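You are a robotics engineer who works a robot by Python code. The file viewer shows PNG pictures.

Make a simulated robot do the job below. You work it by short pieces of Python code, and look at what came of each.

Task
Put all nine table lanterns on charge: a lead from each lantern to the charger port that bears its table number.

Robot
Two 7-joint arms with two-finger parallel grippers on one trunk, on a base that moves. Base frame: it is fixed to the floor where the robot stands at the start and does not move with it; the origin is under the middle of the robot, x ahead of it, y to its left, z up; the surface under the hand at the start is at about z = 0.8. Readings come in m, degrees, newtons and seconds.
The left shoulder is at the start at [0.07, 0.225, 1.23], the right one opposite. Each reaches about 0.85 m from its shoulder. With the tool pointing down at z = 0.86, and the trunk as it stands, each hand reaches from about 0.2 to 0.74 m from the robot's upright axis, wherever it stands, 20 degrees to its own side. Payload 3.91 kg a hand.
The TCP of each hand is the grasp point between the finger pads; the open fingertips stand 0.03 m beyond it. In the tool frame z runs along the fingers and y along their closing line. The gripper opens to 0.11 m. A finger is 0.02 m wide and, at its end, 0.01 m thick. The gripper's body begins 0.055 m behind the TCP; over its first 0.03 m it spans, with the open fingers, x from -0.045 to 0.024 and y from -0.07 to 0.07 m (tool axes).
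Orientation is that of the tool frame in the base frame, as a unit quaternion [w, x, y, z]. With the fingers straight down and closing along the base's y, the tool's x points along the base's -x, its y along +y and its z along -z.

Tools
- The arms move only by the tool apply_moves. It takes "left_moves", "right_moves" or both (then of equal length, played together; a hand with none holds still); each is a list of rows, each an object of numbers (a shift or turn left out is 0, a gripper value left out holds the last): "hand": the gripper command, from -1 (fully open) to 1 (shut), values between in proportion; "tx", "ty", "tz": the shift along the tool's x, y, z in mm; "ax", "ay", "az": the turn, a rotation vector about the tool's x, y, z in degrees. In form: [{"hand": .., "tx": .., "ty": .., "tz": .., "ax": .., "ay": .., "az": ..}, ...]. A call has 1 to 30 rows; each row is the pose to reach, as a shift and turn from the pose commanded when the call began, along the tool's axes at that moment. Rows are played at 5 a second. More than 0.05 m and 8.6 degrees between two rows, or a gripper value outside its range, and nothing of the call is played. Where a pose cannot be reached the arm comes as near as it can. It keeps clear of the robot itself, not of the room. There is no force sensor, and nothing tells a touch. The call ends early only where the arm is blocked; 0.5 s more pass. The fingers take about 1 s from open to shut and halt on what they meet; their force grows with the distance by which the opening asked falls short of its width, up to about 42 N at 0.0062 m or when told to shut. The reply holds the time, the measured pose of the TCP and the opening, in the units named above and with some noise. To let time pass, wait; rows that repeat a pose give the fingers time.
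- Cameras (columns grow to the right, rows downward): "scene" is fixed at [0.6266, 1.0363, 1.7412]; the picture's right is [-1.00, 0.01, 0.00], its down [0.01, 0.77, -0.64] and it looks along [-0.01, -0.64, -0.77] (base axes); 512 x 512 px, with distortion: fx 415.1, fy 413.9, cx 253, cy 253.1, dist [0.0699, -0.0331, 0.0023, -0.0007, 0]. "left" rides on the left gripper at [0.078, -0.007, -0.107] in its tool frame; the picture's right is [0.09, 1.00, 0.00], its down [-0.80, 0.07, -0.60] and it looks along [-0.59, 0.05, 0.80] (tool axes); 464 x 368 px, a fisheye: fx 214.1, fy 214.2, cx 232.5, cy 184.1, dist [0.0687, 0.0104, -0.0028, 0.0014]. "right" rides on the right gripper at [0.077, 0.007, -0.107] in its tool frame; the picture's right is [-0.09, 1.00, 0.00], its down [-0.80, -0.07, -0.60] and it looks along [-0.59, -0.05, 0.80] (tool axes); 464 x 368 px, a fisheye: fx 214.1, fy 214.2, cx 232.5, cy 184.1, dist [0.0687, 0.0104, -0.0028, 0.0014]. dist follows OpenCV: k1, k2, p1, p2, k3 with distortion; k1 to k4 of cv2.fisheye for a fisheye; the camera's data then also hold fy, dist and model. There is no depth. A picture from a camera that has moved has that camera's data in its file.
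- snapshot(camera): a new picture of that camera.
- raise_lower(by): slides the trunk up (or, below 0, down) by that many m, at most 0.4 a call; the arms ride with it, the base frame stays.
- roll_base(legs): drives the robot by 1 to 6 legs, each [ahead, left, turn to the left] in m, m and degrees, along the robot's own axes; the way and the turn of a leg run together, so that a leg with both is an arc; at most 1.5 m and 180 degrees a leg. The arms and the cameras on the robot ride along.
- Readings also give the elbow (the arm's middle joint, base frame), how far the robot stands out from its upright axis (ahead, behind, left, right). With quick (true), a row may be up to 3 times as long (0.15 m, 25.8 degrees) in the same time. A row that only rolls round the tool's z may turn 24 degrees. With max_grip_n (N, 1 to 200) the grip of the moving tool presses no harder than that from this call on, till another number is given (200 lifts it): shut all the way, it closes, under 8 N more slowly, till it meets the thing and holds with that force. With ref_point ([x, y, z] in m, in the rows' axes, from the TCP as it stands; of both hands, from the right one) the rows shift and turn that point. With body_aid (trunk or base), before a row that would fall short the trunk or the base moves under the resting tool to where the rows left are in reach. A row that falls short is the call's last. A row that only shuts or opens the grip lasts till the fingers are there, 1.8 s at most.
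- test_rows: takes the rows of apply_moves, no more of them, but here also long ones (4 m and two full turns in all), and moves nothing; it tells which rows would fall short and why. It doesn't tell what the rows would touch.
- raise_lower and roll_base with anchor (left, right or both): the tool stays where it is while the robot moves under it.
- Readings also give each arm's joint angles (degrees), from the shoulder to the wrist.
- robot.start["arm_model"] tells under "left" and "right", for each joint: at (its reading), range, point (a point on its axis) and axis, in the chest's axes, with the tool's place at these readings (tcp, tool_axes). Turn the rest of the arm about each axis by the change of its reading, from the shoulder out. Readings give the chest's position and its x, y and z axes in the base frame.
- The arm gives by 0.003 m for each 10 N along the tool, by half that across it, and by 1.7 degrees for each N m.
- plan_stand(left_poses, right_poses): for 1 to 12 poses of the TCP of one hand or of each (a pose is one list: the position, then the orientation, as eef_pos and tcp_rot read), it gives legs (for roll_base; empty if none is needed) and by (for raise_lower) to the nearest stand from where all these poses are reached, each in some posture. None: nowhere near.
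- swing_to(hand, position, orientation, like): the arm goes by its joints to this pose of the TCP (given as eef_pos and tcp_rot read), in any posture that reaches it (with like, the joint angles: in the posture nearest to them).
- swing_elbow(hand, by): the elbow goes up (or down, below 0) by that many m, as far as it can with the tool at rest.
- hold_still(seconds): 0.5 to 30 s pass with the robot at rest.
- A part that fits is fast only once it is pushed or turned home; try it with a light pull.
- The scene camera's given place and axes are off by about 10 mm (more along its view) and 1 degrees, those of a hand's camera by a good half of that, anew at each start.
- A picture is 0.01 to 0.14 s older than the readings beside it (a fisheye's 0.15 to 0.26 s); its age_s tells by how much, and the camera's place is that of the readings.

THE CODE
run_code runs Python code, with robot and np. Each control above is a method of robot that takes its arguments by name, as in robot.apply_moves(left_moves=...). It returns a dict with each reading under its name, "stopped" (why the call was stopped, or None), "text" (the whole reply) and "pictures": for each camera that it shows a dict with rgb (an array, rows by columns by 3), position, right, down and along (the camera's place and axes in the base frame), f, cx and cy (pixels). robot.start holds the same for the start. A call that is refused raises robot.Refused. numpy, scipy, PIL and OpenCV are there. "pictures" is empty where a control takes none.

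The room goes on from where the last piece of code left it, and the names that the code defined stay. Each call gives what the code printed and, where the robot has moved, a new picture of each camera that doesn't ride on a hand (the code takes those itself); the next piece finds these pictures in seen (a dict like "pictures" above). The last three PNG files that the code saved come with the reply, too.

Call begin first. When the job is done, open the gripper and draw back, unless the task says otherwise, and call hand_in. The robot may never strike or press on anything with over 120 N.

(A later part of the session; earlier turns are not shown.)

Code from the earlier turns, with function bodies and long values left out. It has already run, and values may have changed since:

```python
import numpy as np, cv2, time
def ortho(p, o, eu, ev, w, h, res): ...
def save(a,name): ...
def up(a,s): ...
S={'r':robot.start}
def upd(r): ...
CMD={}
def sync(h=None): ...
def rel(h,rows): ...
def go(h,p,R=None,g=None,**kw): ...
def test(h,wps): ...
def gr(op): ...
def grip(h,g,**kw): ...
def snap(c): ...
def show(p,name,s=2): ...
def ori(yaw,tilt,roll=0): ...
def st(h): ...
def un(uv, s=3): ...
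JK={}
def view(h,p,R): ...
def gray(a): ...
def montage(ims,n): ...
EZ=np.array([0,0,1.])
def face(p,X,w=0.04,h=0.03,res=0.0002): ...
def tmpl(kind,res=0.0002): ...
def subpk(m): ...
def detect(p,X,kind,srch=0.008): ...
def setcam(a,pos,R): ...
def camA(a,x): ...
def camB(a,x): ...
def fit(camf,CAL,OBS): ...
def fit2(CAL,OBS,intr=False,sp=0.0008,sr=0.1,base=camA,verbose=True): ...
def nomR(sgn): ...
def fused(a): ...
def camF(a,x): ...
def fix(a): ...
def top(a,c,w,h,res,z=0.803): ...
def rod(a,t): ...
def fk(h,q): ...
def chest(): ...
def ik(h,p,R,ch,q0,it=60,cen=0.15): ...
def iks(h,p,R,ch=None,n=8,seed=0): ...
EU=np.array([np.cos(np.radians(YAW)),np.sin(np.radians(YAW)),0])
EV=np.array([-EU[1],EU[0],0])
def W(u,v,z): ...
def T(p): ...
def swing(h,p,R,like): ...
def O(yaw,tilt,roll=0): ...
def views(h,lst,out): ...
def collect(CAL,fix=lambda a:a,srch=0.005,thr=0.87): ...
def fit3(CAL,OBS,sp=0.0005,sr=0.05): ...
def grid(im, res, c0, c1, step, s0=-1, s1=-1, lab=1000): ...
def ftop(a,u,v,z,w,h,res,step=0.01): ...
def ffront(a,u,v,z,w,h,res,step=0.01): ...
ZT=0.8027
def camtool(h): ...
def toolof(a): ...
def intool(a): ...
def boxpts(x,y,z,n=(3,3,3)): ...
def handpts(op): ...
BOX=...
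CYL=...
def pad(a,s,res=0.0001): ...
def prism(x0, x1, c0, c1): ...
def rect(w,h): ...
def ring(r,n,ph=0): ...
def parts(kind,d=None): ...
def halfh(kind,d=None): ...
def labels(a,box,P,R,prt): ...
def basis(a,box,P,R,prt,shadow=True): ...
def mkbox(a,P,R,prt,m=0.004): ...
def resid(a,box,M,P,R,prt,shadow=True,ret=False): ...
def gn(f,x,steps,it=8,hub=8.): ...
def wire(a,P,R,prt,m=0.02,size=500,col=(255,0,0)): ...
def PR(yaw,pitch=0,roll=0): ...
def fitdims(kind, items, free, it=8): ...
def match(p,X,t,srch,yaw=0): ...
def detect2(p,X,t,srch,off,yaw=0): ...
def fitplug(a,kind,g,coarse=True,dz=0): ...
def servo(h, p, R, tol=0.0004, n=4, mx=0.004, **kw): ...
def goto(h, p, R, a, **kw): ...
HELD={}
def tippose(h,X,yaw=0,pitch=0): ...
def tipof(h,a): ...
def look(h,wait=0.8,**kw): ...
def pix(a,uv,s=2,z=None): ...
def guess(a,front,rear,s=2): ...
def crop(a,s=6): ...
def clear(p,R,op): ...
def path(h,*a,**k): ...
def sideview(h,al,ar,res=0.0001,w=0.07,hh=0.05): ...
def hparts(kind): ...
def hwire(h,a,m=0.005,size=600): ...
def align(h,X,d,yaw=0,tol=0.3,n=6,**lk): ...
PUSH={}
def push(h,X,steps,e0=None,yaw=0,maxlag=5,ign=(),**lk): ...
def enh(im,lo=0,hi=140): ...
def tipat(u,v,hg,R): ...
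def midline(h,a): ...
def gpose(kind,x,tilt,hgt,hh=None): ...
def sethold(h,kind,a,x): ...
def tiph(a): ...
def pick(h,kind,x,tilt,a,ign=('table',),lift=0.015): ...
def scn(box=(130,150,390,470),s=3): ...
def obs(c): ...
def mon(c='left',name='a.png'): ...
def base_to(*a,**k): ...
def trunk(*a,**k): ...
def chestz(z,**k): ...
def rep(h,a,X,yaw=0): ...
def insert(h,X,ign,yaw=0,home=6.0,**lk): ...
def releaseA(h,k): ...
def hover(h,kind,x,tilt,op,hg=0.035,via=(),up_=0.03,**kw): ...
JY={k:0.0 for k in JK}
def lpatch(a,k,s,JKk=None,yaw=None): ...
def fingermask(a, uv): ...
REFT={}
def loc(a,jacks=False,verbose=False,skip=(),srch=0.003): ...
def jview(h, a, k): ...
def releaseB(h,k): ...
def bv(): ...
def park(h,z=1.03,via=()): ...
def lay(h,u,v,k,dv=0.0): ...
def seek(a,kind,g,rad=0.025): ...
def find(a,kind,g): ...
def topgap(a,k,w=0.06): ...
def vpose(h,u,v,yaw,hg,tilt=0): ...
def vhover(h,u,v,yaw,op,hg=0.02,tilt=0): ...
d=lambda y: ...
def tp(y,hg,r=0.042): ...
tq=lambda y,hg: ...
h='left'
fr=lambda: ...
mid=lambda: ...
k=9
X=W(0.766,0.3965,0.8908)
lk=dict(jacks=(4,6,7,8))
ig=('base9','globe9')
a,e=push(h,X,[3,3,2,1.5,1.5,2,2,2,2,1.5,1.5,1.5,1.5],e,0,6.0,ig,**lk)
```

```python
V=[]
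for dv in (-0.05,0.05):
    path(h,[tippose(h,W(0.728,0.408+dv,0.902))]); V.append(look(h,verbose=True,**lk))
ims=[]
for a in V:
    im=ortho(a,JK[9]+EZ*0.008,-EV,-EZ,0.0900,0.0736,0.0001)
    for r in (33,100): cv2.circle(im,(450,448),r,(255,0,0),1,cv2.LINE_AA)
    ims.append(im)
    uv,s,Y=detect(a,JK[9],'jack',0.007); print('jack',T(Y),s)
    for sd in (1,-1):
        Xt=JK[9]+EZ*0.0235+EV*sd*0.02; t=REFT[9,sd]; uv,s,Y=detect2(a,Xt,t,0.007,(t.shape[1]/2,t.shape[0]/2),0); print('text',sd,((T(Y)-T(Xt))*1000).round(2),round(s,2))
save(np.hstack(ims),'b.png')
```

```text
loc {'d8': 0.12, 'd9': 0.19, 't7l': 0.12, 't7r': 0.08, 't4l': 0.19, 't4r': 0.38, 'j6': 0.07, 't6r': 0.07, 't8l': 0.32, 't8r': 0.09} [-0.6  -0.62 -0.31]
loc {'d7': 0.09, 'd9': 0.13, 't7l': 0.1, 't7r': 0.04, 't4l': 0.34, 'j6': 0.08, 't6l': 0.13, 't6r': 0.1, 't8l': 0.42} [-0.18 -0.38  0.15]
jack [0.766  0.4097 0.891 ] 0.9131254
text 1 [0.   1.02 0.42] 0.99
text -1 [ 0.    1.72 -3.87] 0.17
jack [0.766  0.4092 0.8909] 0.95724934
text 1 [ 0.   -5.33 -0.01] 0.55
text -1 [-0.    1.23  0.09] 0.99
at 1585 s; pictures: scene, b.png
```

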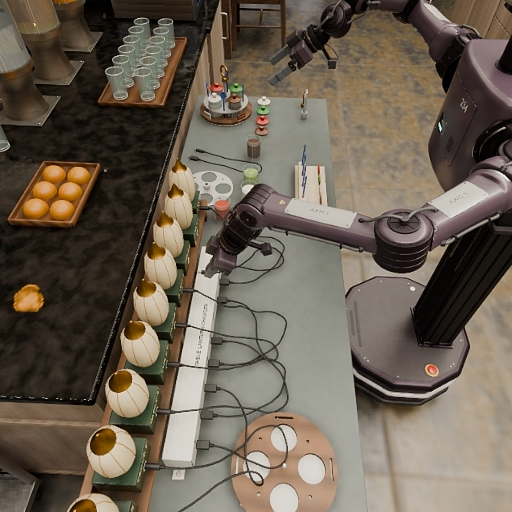

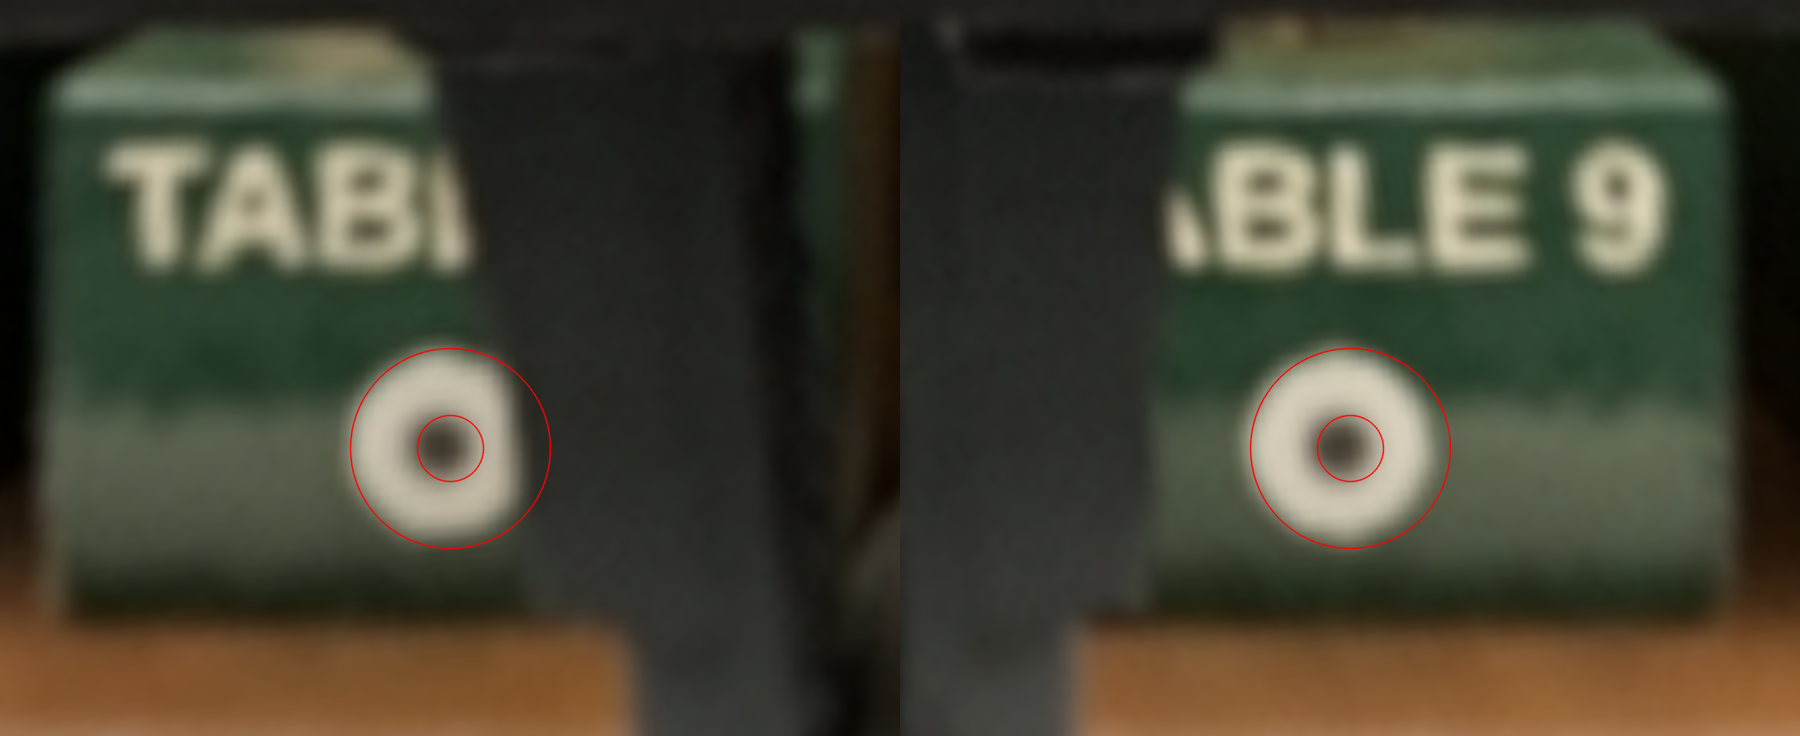

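```python
JK[9]=W(0.766,0.4091,0.8908); JY[9]=0
HELD[h]['P']=HELD[h]['P']+HELD[h]['R'][:,0]*0.0025
path(h,[tippose(h,JK[9]-EU*0.025)])
ok=insert(h,JK[k],('base%d'%k,'globe%d'%k),yaw=0,home=6,**lk)
if ok: releaseB(h,k)
save(mid(),'a.png')
```

```text
tip [-24.15  -1.82   0.13] rot [-0.1  0.1 -0.3] op 0.0104 n 9
tip [-3.74  0.12  0.78] rot [-0.1 -0.  -0.4] op 0.0104 n 8
tip [-4.13  0.52 -0.19] rot [-0.1  0.1 -0.3] op 0.0104 n 8
tip [-4.63  0.78  0.95] rot [-0.   0.1 -0.3] op 0.0104 n 8
tip [-4.13  0.04  0.01] rot [-0.1  0.1 -0.3] op 0.0104 n 8
tip [-1.87  0.16  0.2 ] rot [-0.   0.1 -0.2] op 0.0104 n 8    lag 0.74
tip [-0.45  0.22  0.22] rot [-0.1  0.3 -0.4] op 0.0104 n 8    lag 1.81
tip [1.2  0.23 0.22] rot [-0.1  0.2 -0.5] op 0.0104 n 8    lag 2.66
tip [2.29 0.19 0.22] rot [-0.1  0.3 -0.4] op 0.0104 n 7    lag 4.07
tip [3.04 0.18 0.22] rot [ 0.   0.5 -0.3] op 0.0104 n 7    lag 4.92
tip [6.52 0.16 0.21] rot [-0.   0.3 -0.4] op 0.0104 n 7    lag 3.05
tip [6.97 0.07 0.18] rot [-0.   0.5 -0.4] op 0.0104 n 7    lag 4.2
tip [6.98 0.09 0.18] rot [-0.   0.6 -0.4] op 0.0104 n 7    lag 5.79
tip [6.97 0.14 0.15] rot [-0.   0.8 -0.4] op 0.0104 n 7    lag 7.4
tip [6.91 0.14 0.22] rot [-0.1 -0.  -0.3] op 0.0104 n 7    lag 0.35
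tip [6.89 0.16 0.22] rot [-0.1 -0.1 -0.3] op 0.0104 n 7    lag -1.22
tip [6.93 0.1  0.24] rot [-0.1 -0.1 -0.3] op 0.0104 n 7    lag 0.53
home depth 6.97 gave on pull 0.08 now [6.93 0.1  0.24]
loc {'t7l': 0.16, 't7r': 0.03, 't4l': 0.25, 't9l': 0.3, 't9r': 0.04, 'j6': 0.26, 't6r': 0.16, 't8l': 0.29, 't8r': 0.17} [-0.6   0.31  0.89]
at 1612 s; pictures: scene, c.png, a.png
```

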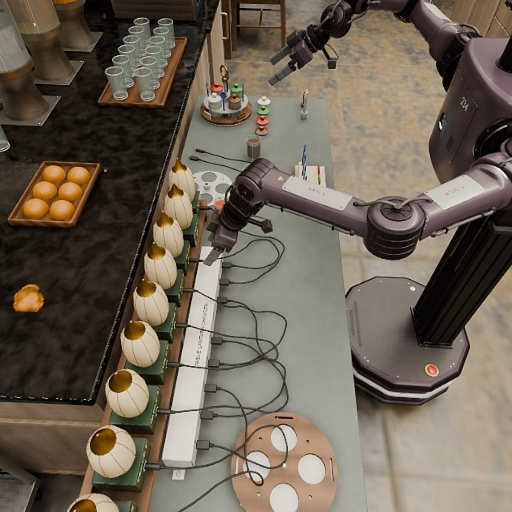

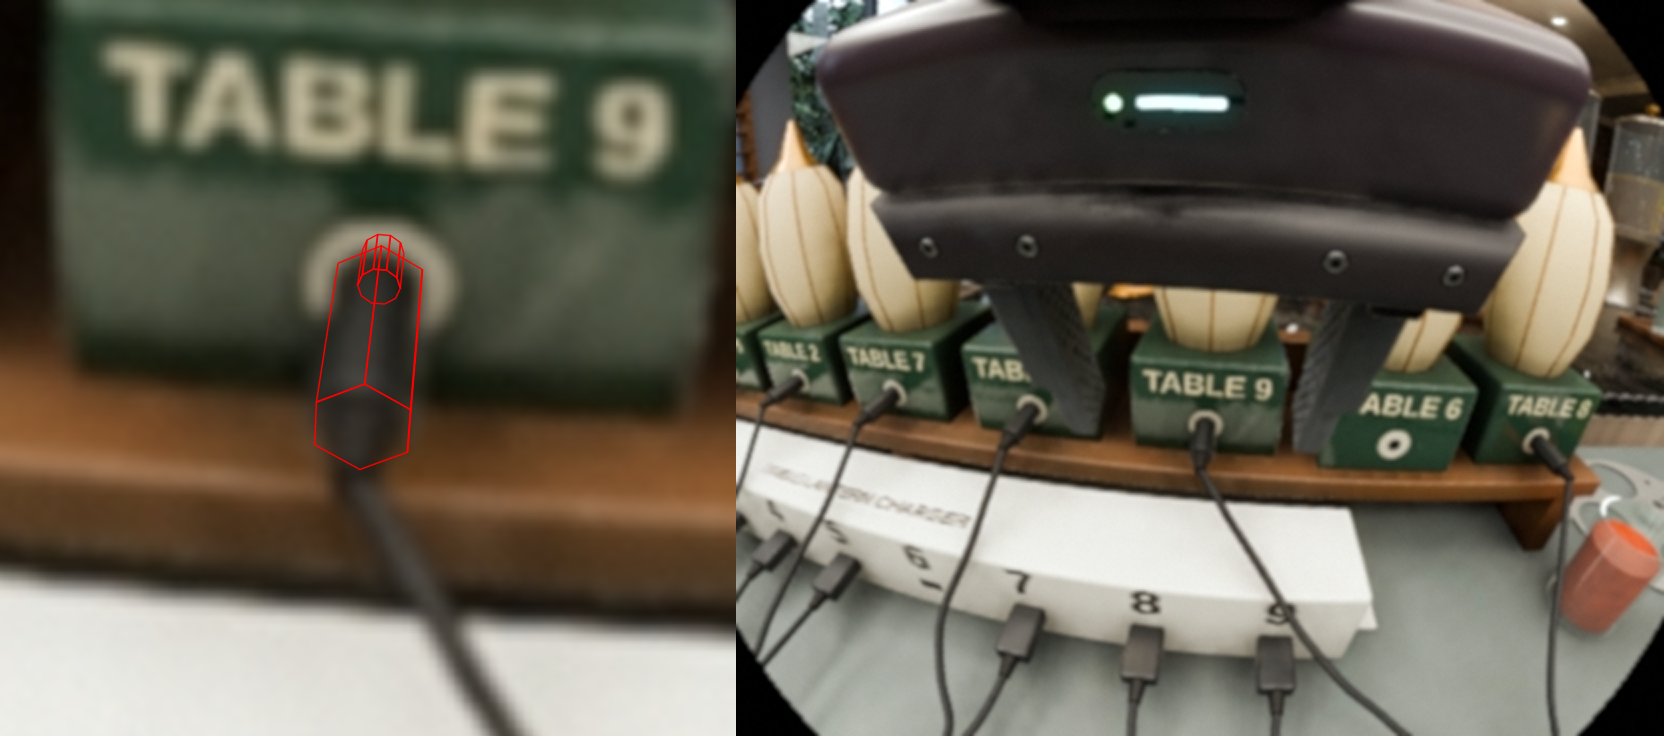

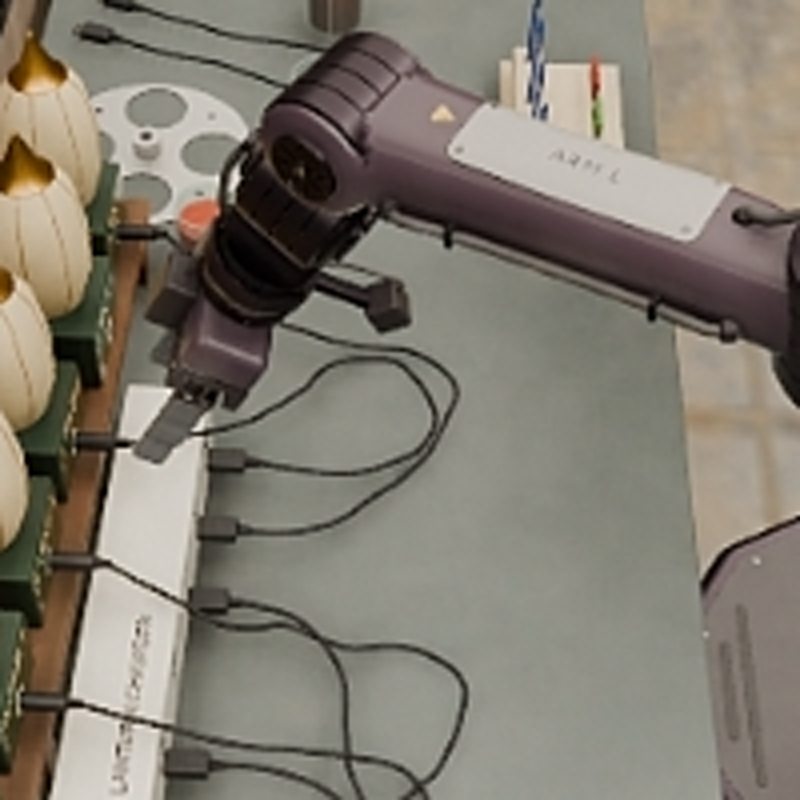

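```python
park('left',1.13,via=[(W(0.62,0.42,1.02),O(0,30))]); park('right',1.22)
base_to(0,-0.30); base_to(0.10,-0.30); print(S['r']['stands out'])
A2=[]
for p,o in (((0.68,-0.13,1.08),(0,25)),((0.80,-0.13,1.02),(-5,20)),((0.72,-0.13,0.96),(-10,25))):
    path(h,[(W(*p),O(*o))]); A2.append(look(h)); st(h)
save(np.hstack([up(a['rgb'][::-1,::-1],2) for a in A2[:2]]),'b.png'); save(up(A2[2]['rgb'][::-1,::-1],2),'c.png')
for a in A2: print(T(a['position']))
```

```text
base [-0.0062 -0.301 ] -0.35
base [ 0.1041 -0.3013] -0.35
[0.581, 0.265, 0.584, 0.572]
left [ 0.6682 -0.1764  1.0806] err mm [-0.9  1.3  0.6] deg [ 0.03  0.15 -0.29] op 0.0702 q [106.6, 41.1, -95.1, 98.8, -80.4, -7.9, 147.2] t 1624.3
left [ 0.7883 -0.1858  1.0204] err mm [-0.5  0.4  0.4] deg [ 0.08 -0.1  -0.02] op 0.0702 q [100.8, 21.8, -105.2, 57.5, -68.5, 3.8, 122.7] t 1626.5
left [ 0.7083 -0.178   0.9585] err mm [-0.7  2.5 -1.5] deg [-0.05 -0.01 -0.08] op 0.0702 q [96.8, 39.2, -105.9, 89.5, -59.0, -10.9, 129.3] t 1628.8
[ 0.5651 -0.1366  1.1461]
[ 0.6907 -0.128   1.0949]
[ 0.6056 -0.1167  1.0247]
at 1629 s; pictures: scene, b.png, c.png
```

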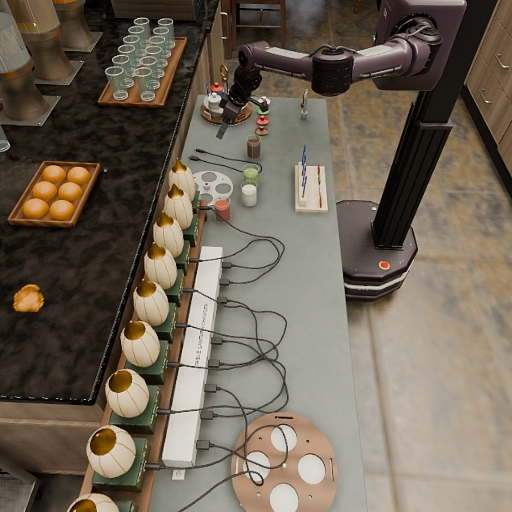

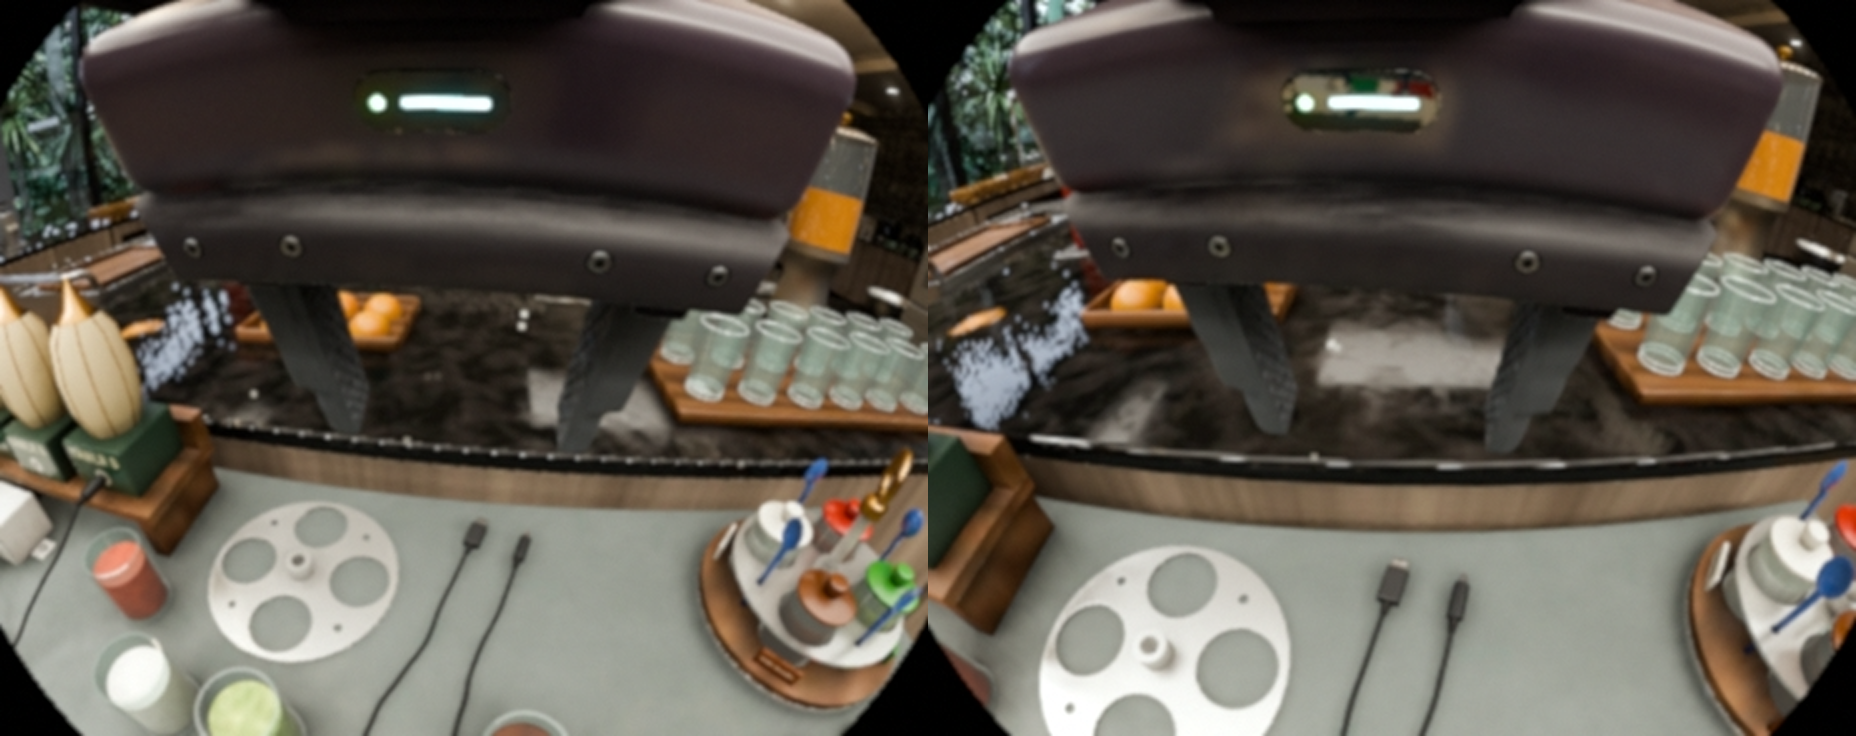

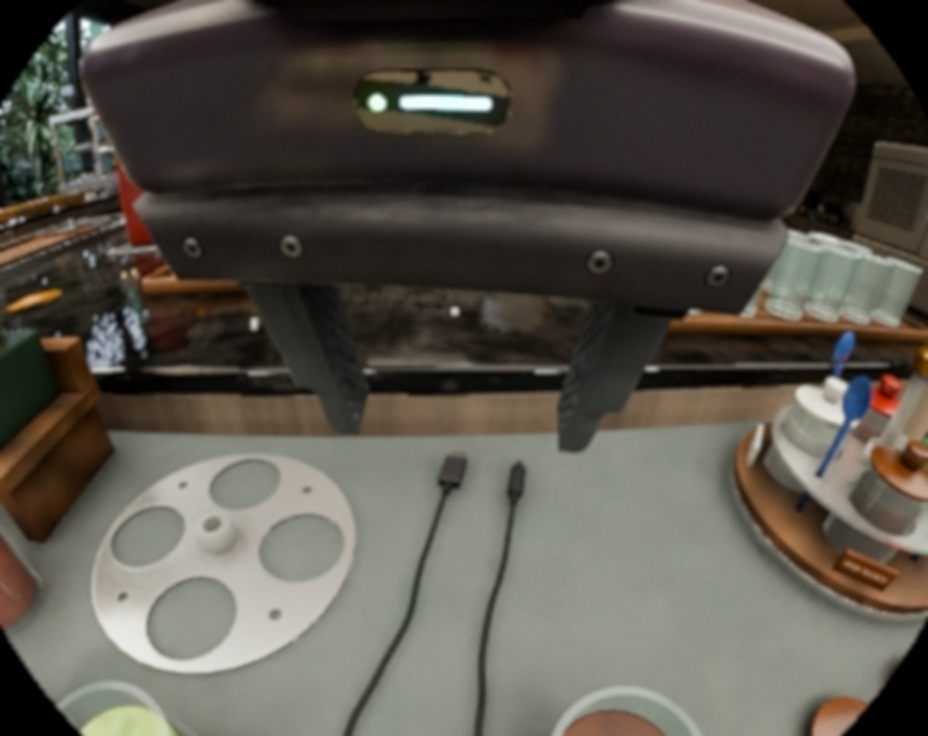

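```python
L=[]
for a,px in zip(A2,((470,447),(470,464),(465,372))):
    c=T(a['position']); p=pix(a,px,2); dvec=np.array([p[0]-c[0],(p[2] if len(p)>2 else ZT)-c[2]]); n=np.array([-dvec[1],dvec[0]]); n/=np.linalg.norm(n); L.append((n,n@c[[0,2]]))
N=np.array([l[0] for l in L]); b_=np.array([l[1] for l in L]); s_=np.linalg.lstsq(N,b_,rcond=None)[0]; print('counter edge u,z',s_,N@s_-b_)
print(guess(A2[1],(1398-928,567),(1389-928,601)), guess(A2[2],(455,458),(450,485)))
print('table back',pix(A2[1],(470,531),2),pix(A2[2],(465,435),2))
```

```text
counter edge u,z [0.9345 0.8403] [-0.0019  0.0011  0.0008]
[  0.8575  -0.1426 -13.3461] [  0.8563  -0.1422 -11.1802]
table back [ 0.8902 -0.143   0.8077] [ 0.8849 -0.1526  0.8077]
at 1629 s; pictures: none, as the robot has not moved
```

```python
BOX['counter']=((0.905,2),(-2,0.8),(0,0.88)); BOX['table']=((0.336,0.887),(-0.6,1.15),(0,0.8027)); CYL['plate']=(0.775,0.016,0.09,0.83)
a,x=hover(h,'A',np.array([0.856,-0.1424,-13.]),22,0.028)
```

```text
left [ 0.8193 -0.194   0.8688] err mm [-0.5  1.5  1.9] deg [-0.17  0.11 -0.09] op 0.0278 q [84.0, 12.0, -111.1, 36.5, -49.8, 7.6, 109.2] t 1631.6
seek [ 0.8558 -0.1448 -7.    ] 0.58 fit [  0.8563  -0.142  -15.9102] 4.1
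at 1632 s; pictures: scene, b.png
```

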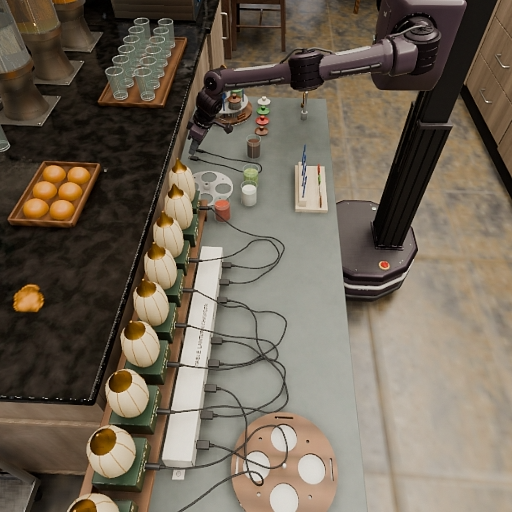

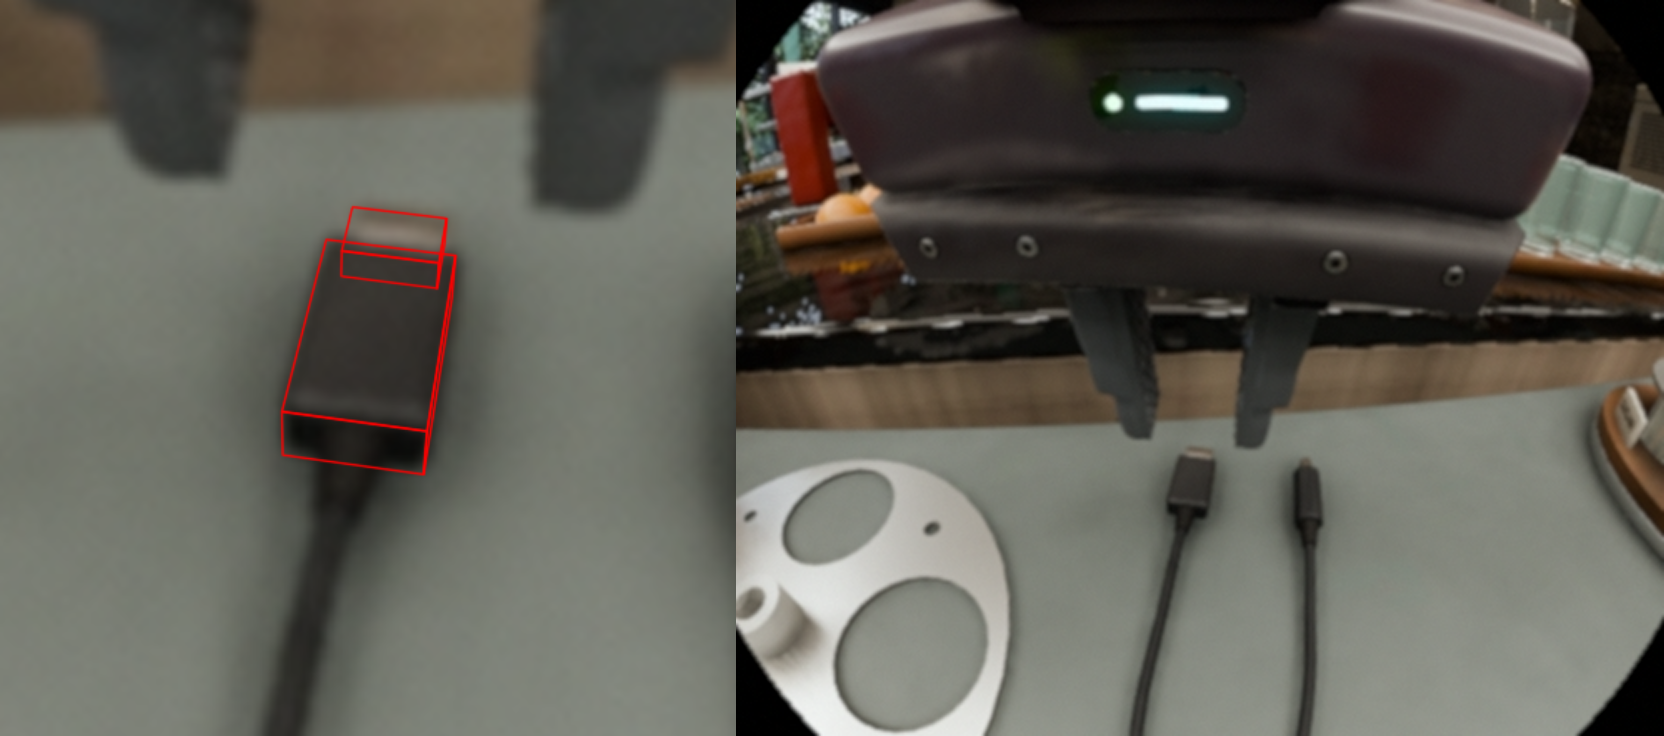

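```python
go(h,CMD[h][0]+W(-0.02,0,0.09)); trunk(-0.06)
a,x=hover(h,'A',x,22,0.028,up_=0.015)
pick(h,'A',x,22,a); st(h)
```

```text
chest z 1.1762 [-0.671, 0.269]
left [ 0.821  -0.1938  0.8676] err mm [0.5 0.1 0.7] deg [ 0.2   0.19 -0.19] op 0.0278 q [90.8, 15.0, -111.2, 42.5, -54.3, 9.5, 108.2] t 1637.0
seek [ 0.8552 -0.1442 -6.9102] 0.57 fit [  0.8557  -0.1427 -16.0486] 4.7
x [  0.8557  -0.1427 -16.0486] x1 [  0.8549  -0.1422 -15.7429] 6.606813682668685
tip height -0.43 n 0
x0 [  0.8552  -0.1421 -15.5594] 7.601620120291102
op 0.0158
held [-13.8453   0.35    33.4894] tilt 22.032481034538403
op 0.0158
left [ 0.8178 -0.1957  0.8451] err mm [-0.7 -1.9 -2. ] deg [ 0.46  0.07 -0.39] op 0.0158 q [88.2, 14.6, -110.5, 41.6, -52.8, 8.0, 107.4] t 1644.1
at 1644 s; pictures: scene, b.png, a.png
```

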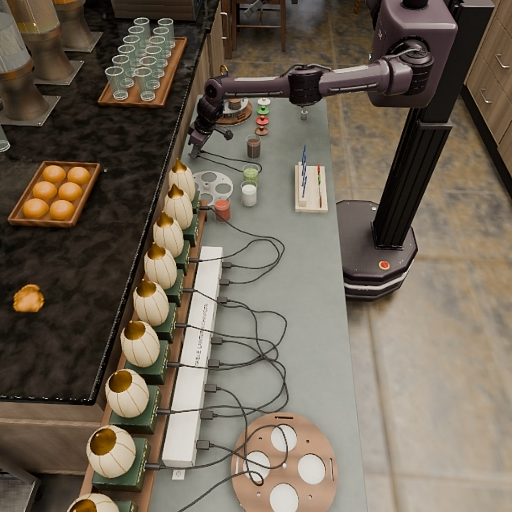

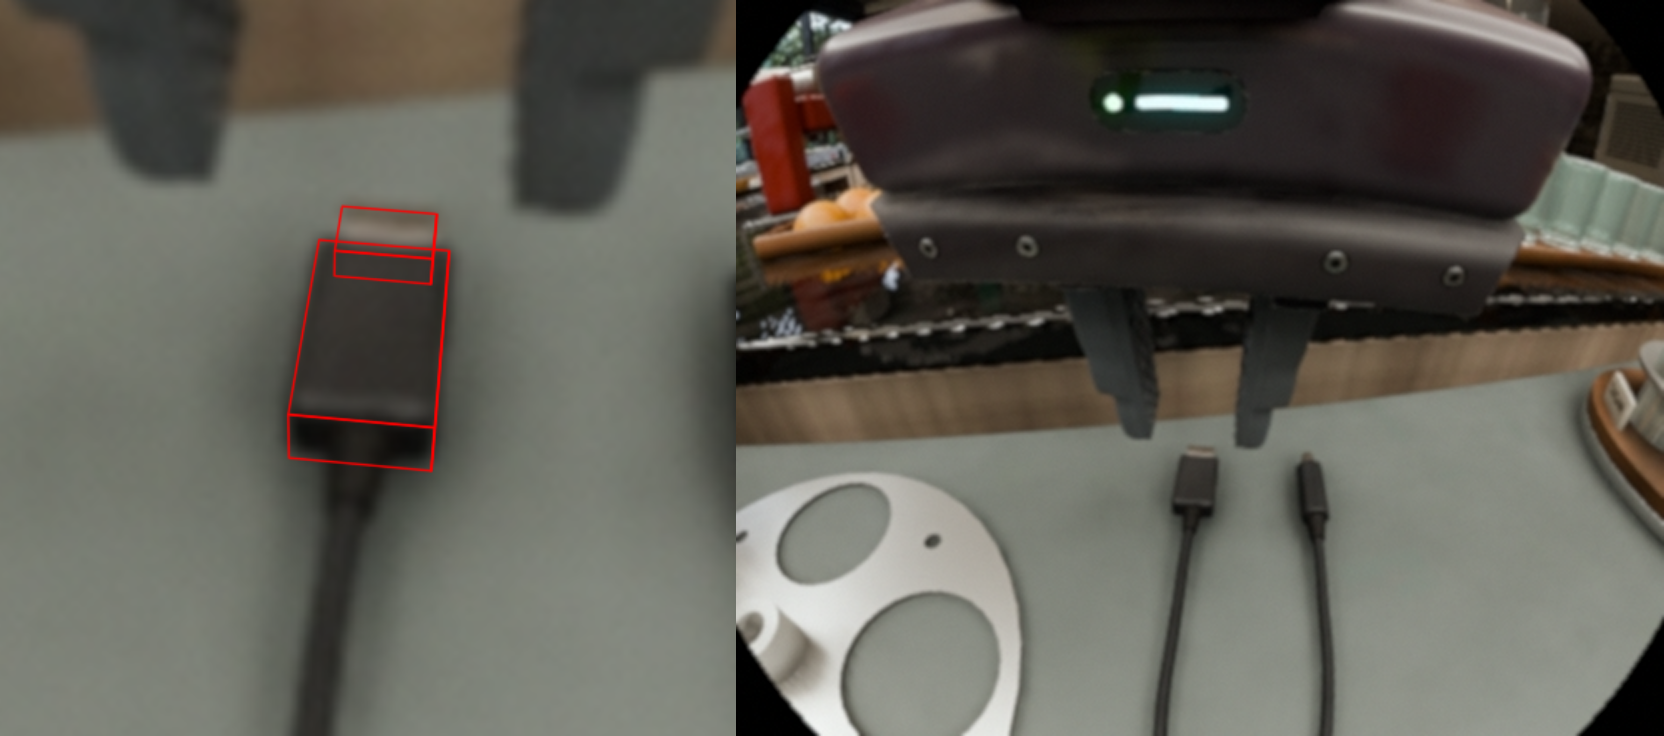

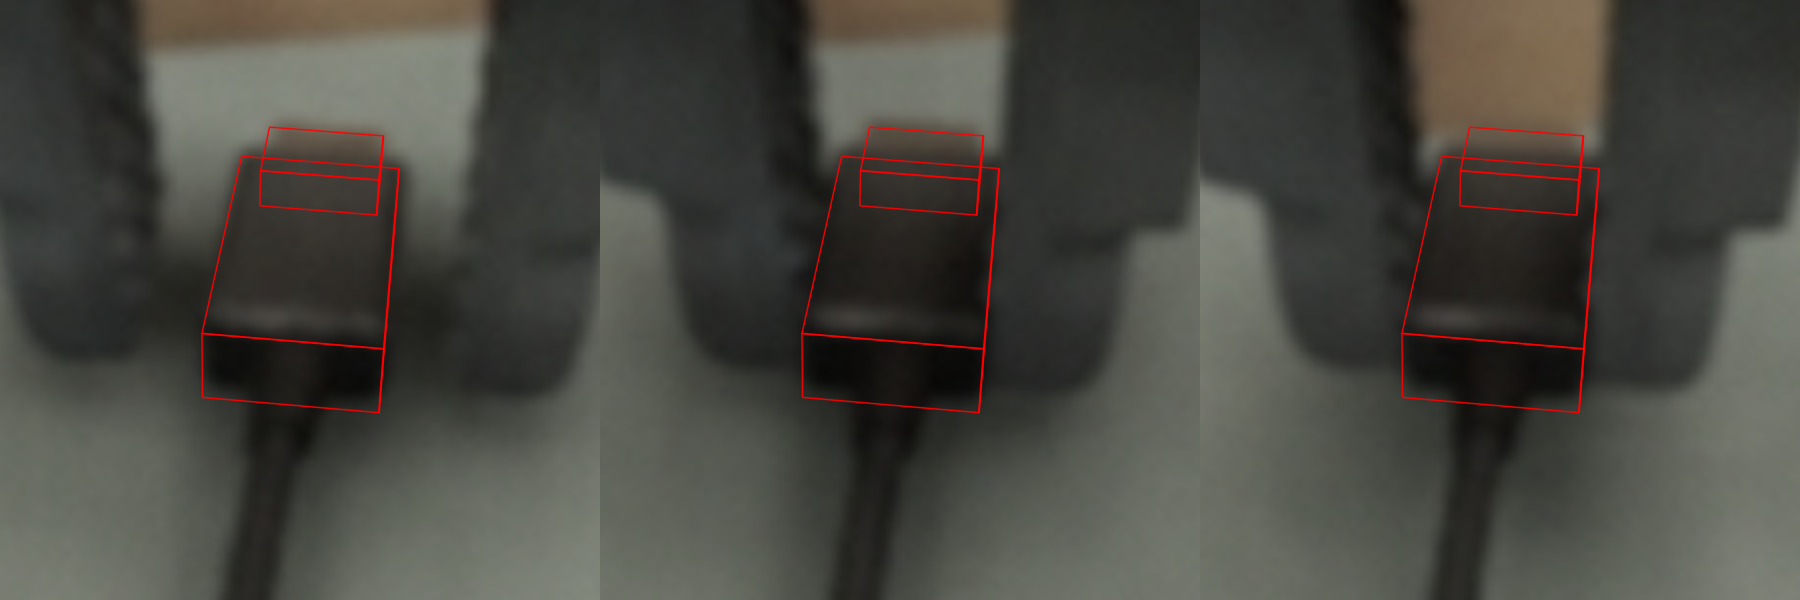

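```python
path(h,[tippose(h,W(0.84,-0.15,0.92),-15,15),tippose(h,W(0.81,-0.16,1.05),-18,35)],step=0.008); s0=fr()
path(h,[tippose(h,W(0.79,-0.17,1.15),-20,45)],step=0.008); st(h)
upd(robot.hold_still(seconds=0.5)); s1=fr(); trunk(0.12); upd(robot.hold_still(seconds=0.5)); s2=fr(); save(np.hstack([s0[:,:600],s1[:,:600],s2[:,:600]]),'a.png')
```

```text
left [ 0.7383 -0.21    1.1425] err mm [ 0.7 -1.4 -2.2] deg [ 0.11 -0.21 -0.23] op 0.0159 q [108.7, 55.8, -98.2, 108.9, -35.3, -23.5, 115.3] t 1654.3
chest z 1.2956 [-0.791, 0.149]
at 1659 s; pictures: scene, a.png
```

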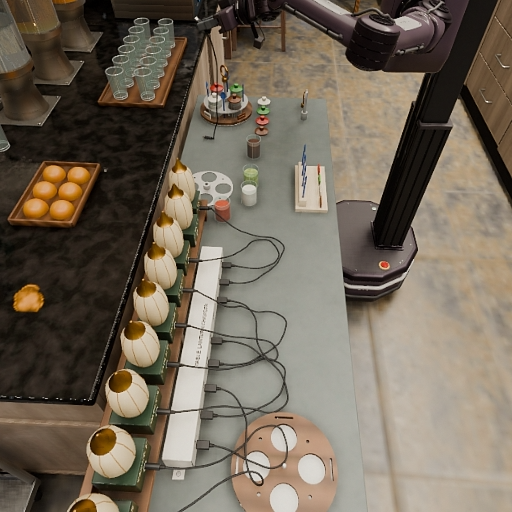

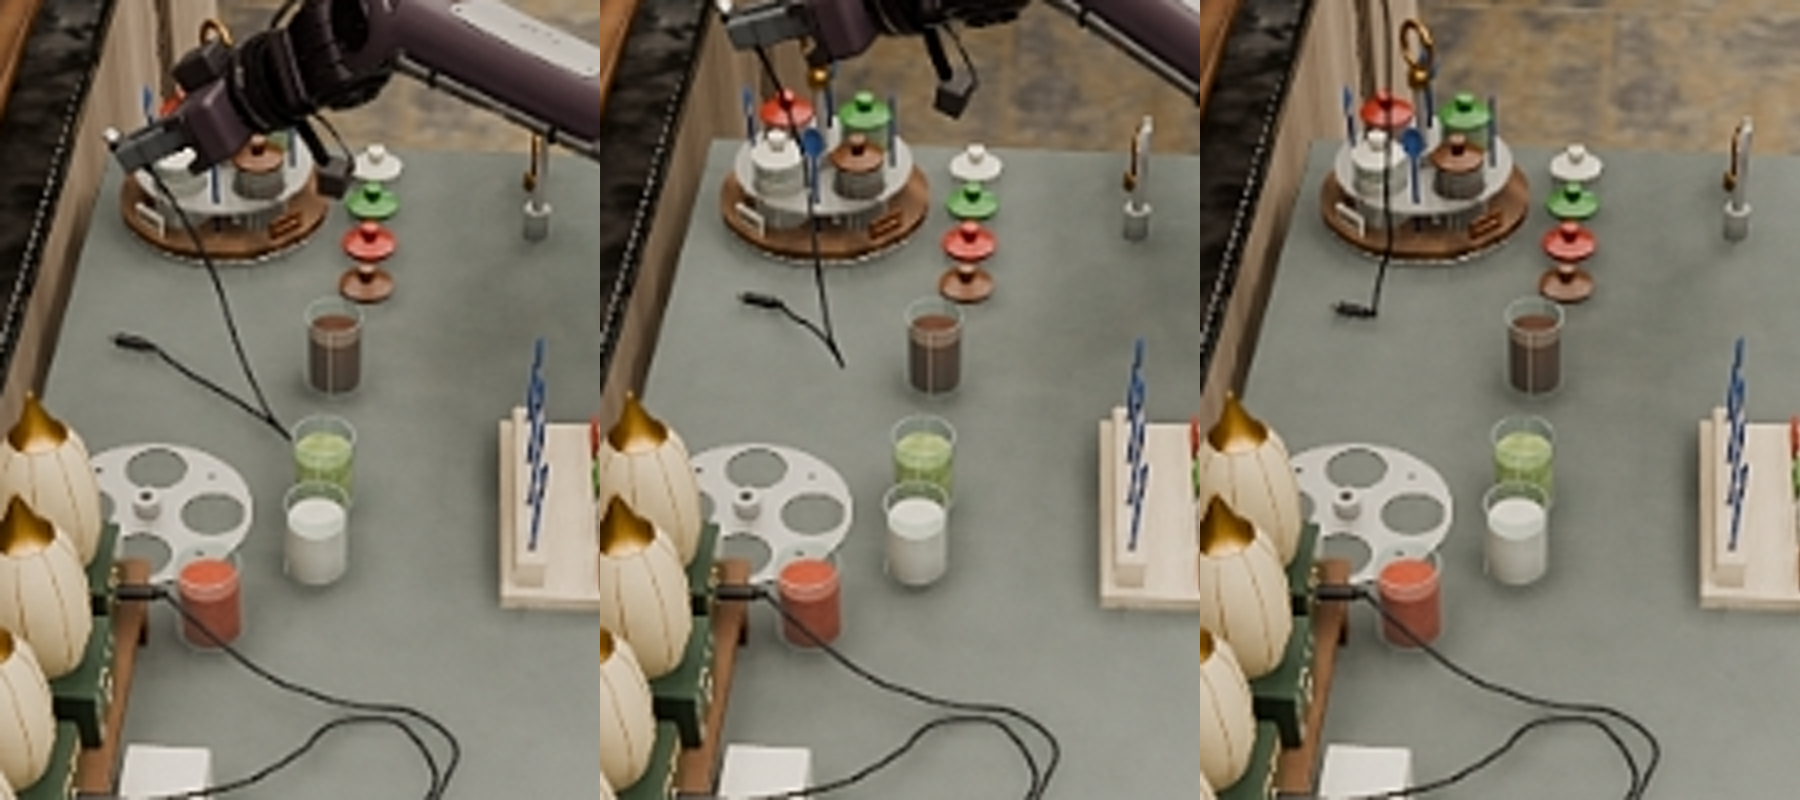

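```python
path(h,[tippose(h,W(0.80,-0.24,1.28),-25,48)],step=0.008); chestz(1.43)
path(h,[tippose(h,W(0.78,-0.24,1.53),-30,50)],step=0.01); upd(robot.hold_still(seconds=2)); st(h); s1=fr()
path(h,[tippose(h,W(0.69,-0.10,1.53),-30,50)],step=0.008); base_to(-0.01,-0.30); upd(robot.hold_still(seconds=1.5)); s2=fr()
base_to(-0.02,0.15); upd(robot.hold_still(seconds=2)); st(h); st('right'); save(np.hstack([s1[:,:600],s2[:,:600],mid()]),'a.png')
```

```text
chest z 1.4305 [-0.925, 0.015]
left [ 0.7256 -0.2704  1.5206] err mm [-1.1  1.3 -0.4] deg [-0.04 -0.06 -0.35] op 0.0159 q [117.8, 48.4, -91.2, 102.1, -40.5, -11.2, 117.3] t 1673.4
base [-0.0152 -0.3004] 0.05
base [-0.0177  0.152 ] -0.05
left [0.5578 0.3327 1.521 ] err mm [-0.1  0.1  0. ] deg [0. 0. 0.] op 0.0159 q [121.2, 78.4, -86.7, 118.7, -46.4, 1.7, 111.6] t 1689.8
right [ 0.5187 -0.1847  1.4142] err mm [0.  0.1 0. ] deg [0. 0. 0.] op 0.1097 q [112.8, 71.0, -81.2, 116.8, -78.0, -15.2, 133.3] t 1689.8
at 1690 s; pictures: scene, a.png
```

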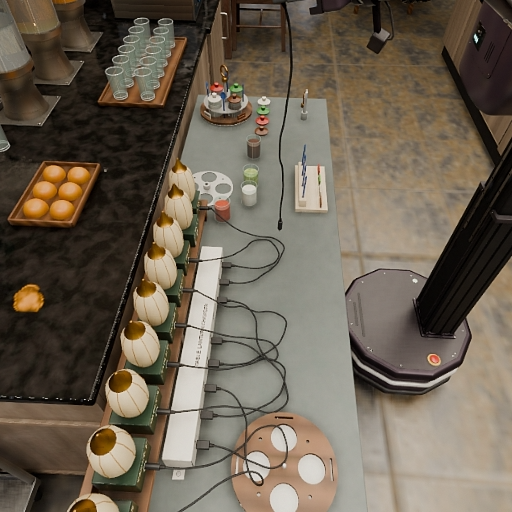

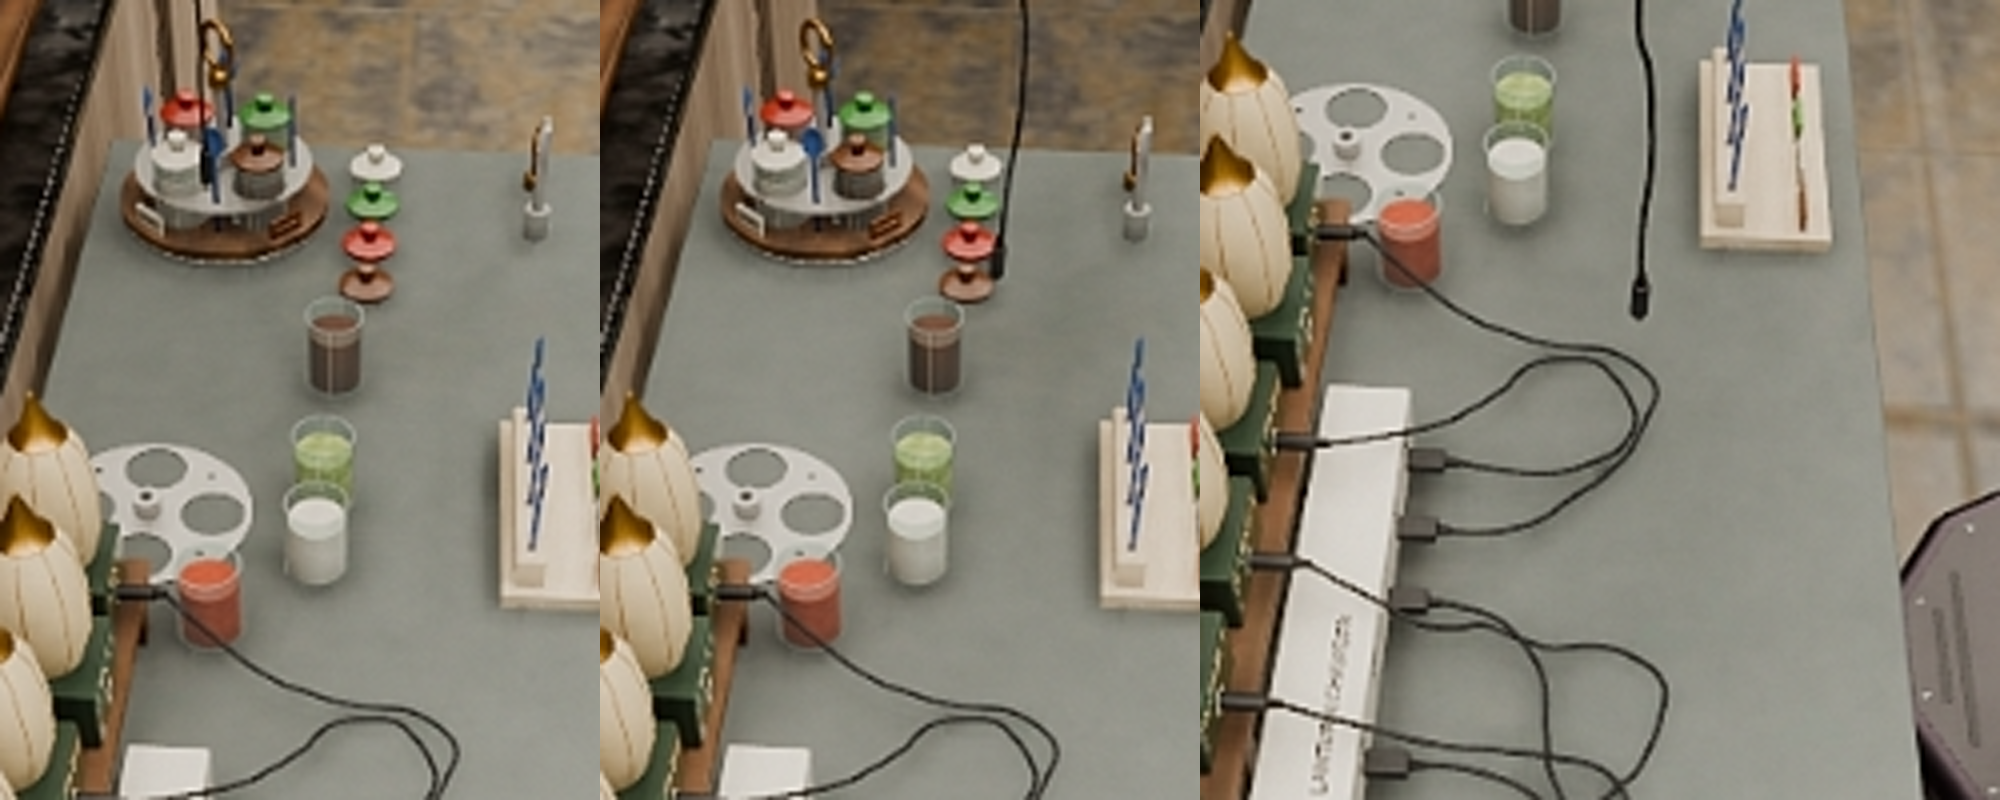

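```python
path(h,[tippose(h,W(0.615,0.165,1.46),-30,50),tippose(h,W(0.615,0.155,1.40),-30,50)],step=0.008); upd(robot.hold_still(seconds=2.5))
path(h,[tippose(h,W(0.615,0.155,1.362),-30,50),tippose(h,W(0.57,0.185,1.33),-30,48),tippose(h,W(0.545,0.22,1.26),-25,40)],step=0.012)
path(h,[tippose(h,W(0.525,0.28,1.17),-15,28)],step=0.012)
chestz(1.33); st(h); s1=mid()
path(h,[tippose(h,W(0.52,0.32,1.06),-10,15)],step=0.012); base_to(0,0.32); chestz(1.23)
path(h,[tippose(h,W(0.62,0.555,0.90),0,5)],step=0.012); a=look(h,verbose=True); st(h)
save(np.hstack([s1,scn((170,180,370,380),4)]),'a.png'); save(up(a['rgb'][::-1,::-1],2),'b.png')
```

```text
chest z 1.3276 [-0.824, 0.116]
left [0.5048 0.2551 1.0781] err mm [0. 0. 0.] deg [0. 0. 0.] op 0.0159 q [94.5, 60.8, -111.6, 129.3, -33.4, -44.4, 121.3] t 1713.1
base [-0.0024  0.3161] -0.35
chest z 1.228 [-0.725, 0.215]
loc {'d3': 0.09, 'd4': 0.08, 'd7': 0.07, 'd8': 0.09} [-0.78 -0.07  0.3 ]
left [0.6232 0.5126 0.9242] err mm [1.  0.6 1.4] deg [ 0.04 -0.18 -0.07] op 0.0159 q [96.1, 50.8, -109.3, 99.0, -56.0, -18.6, 135.0] t 1724.0
at 1724 s; pictures: scene, a.png, b.png
```

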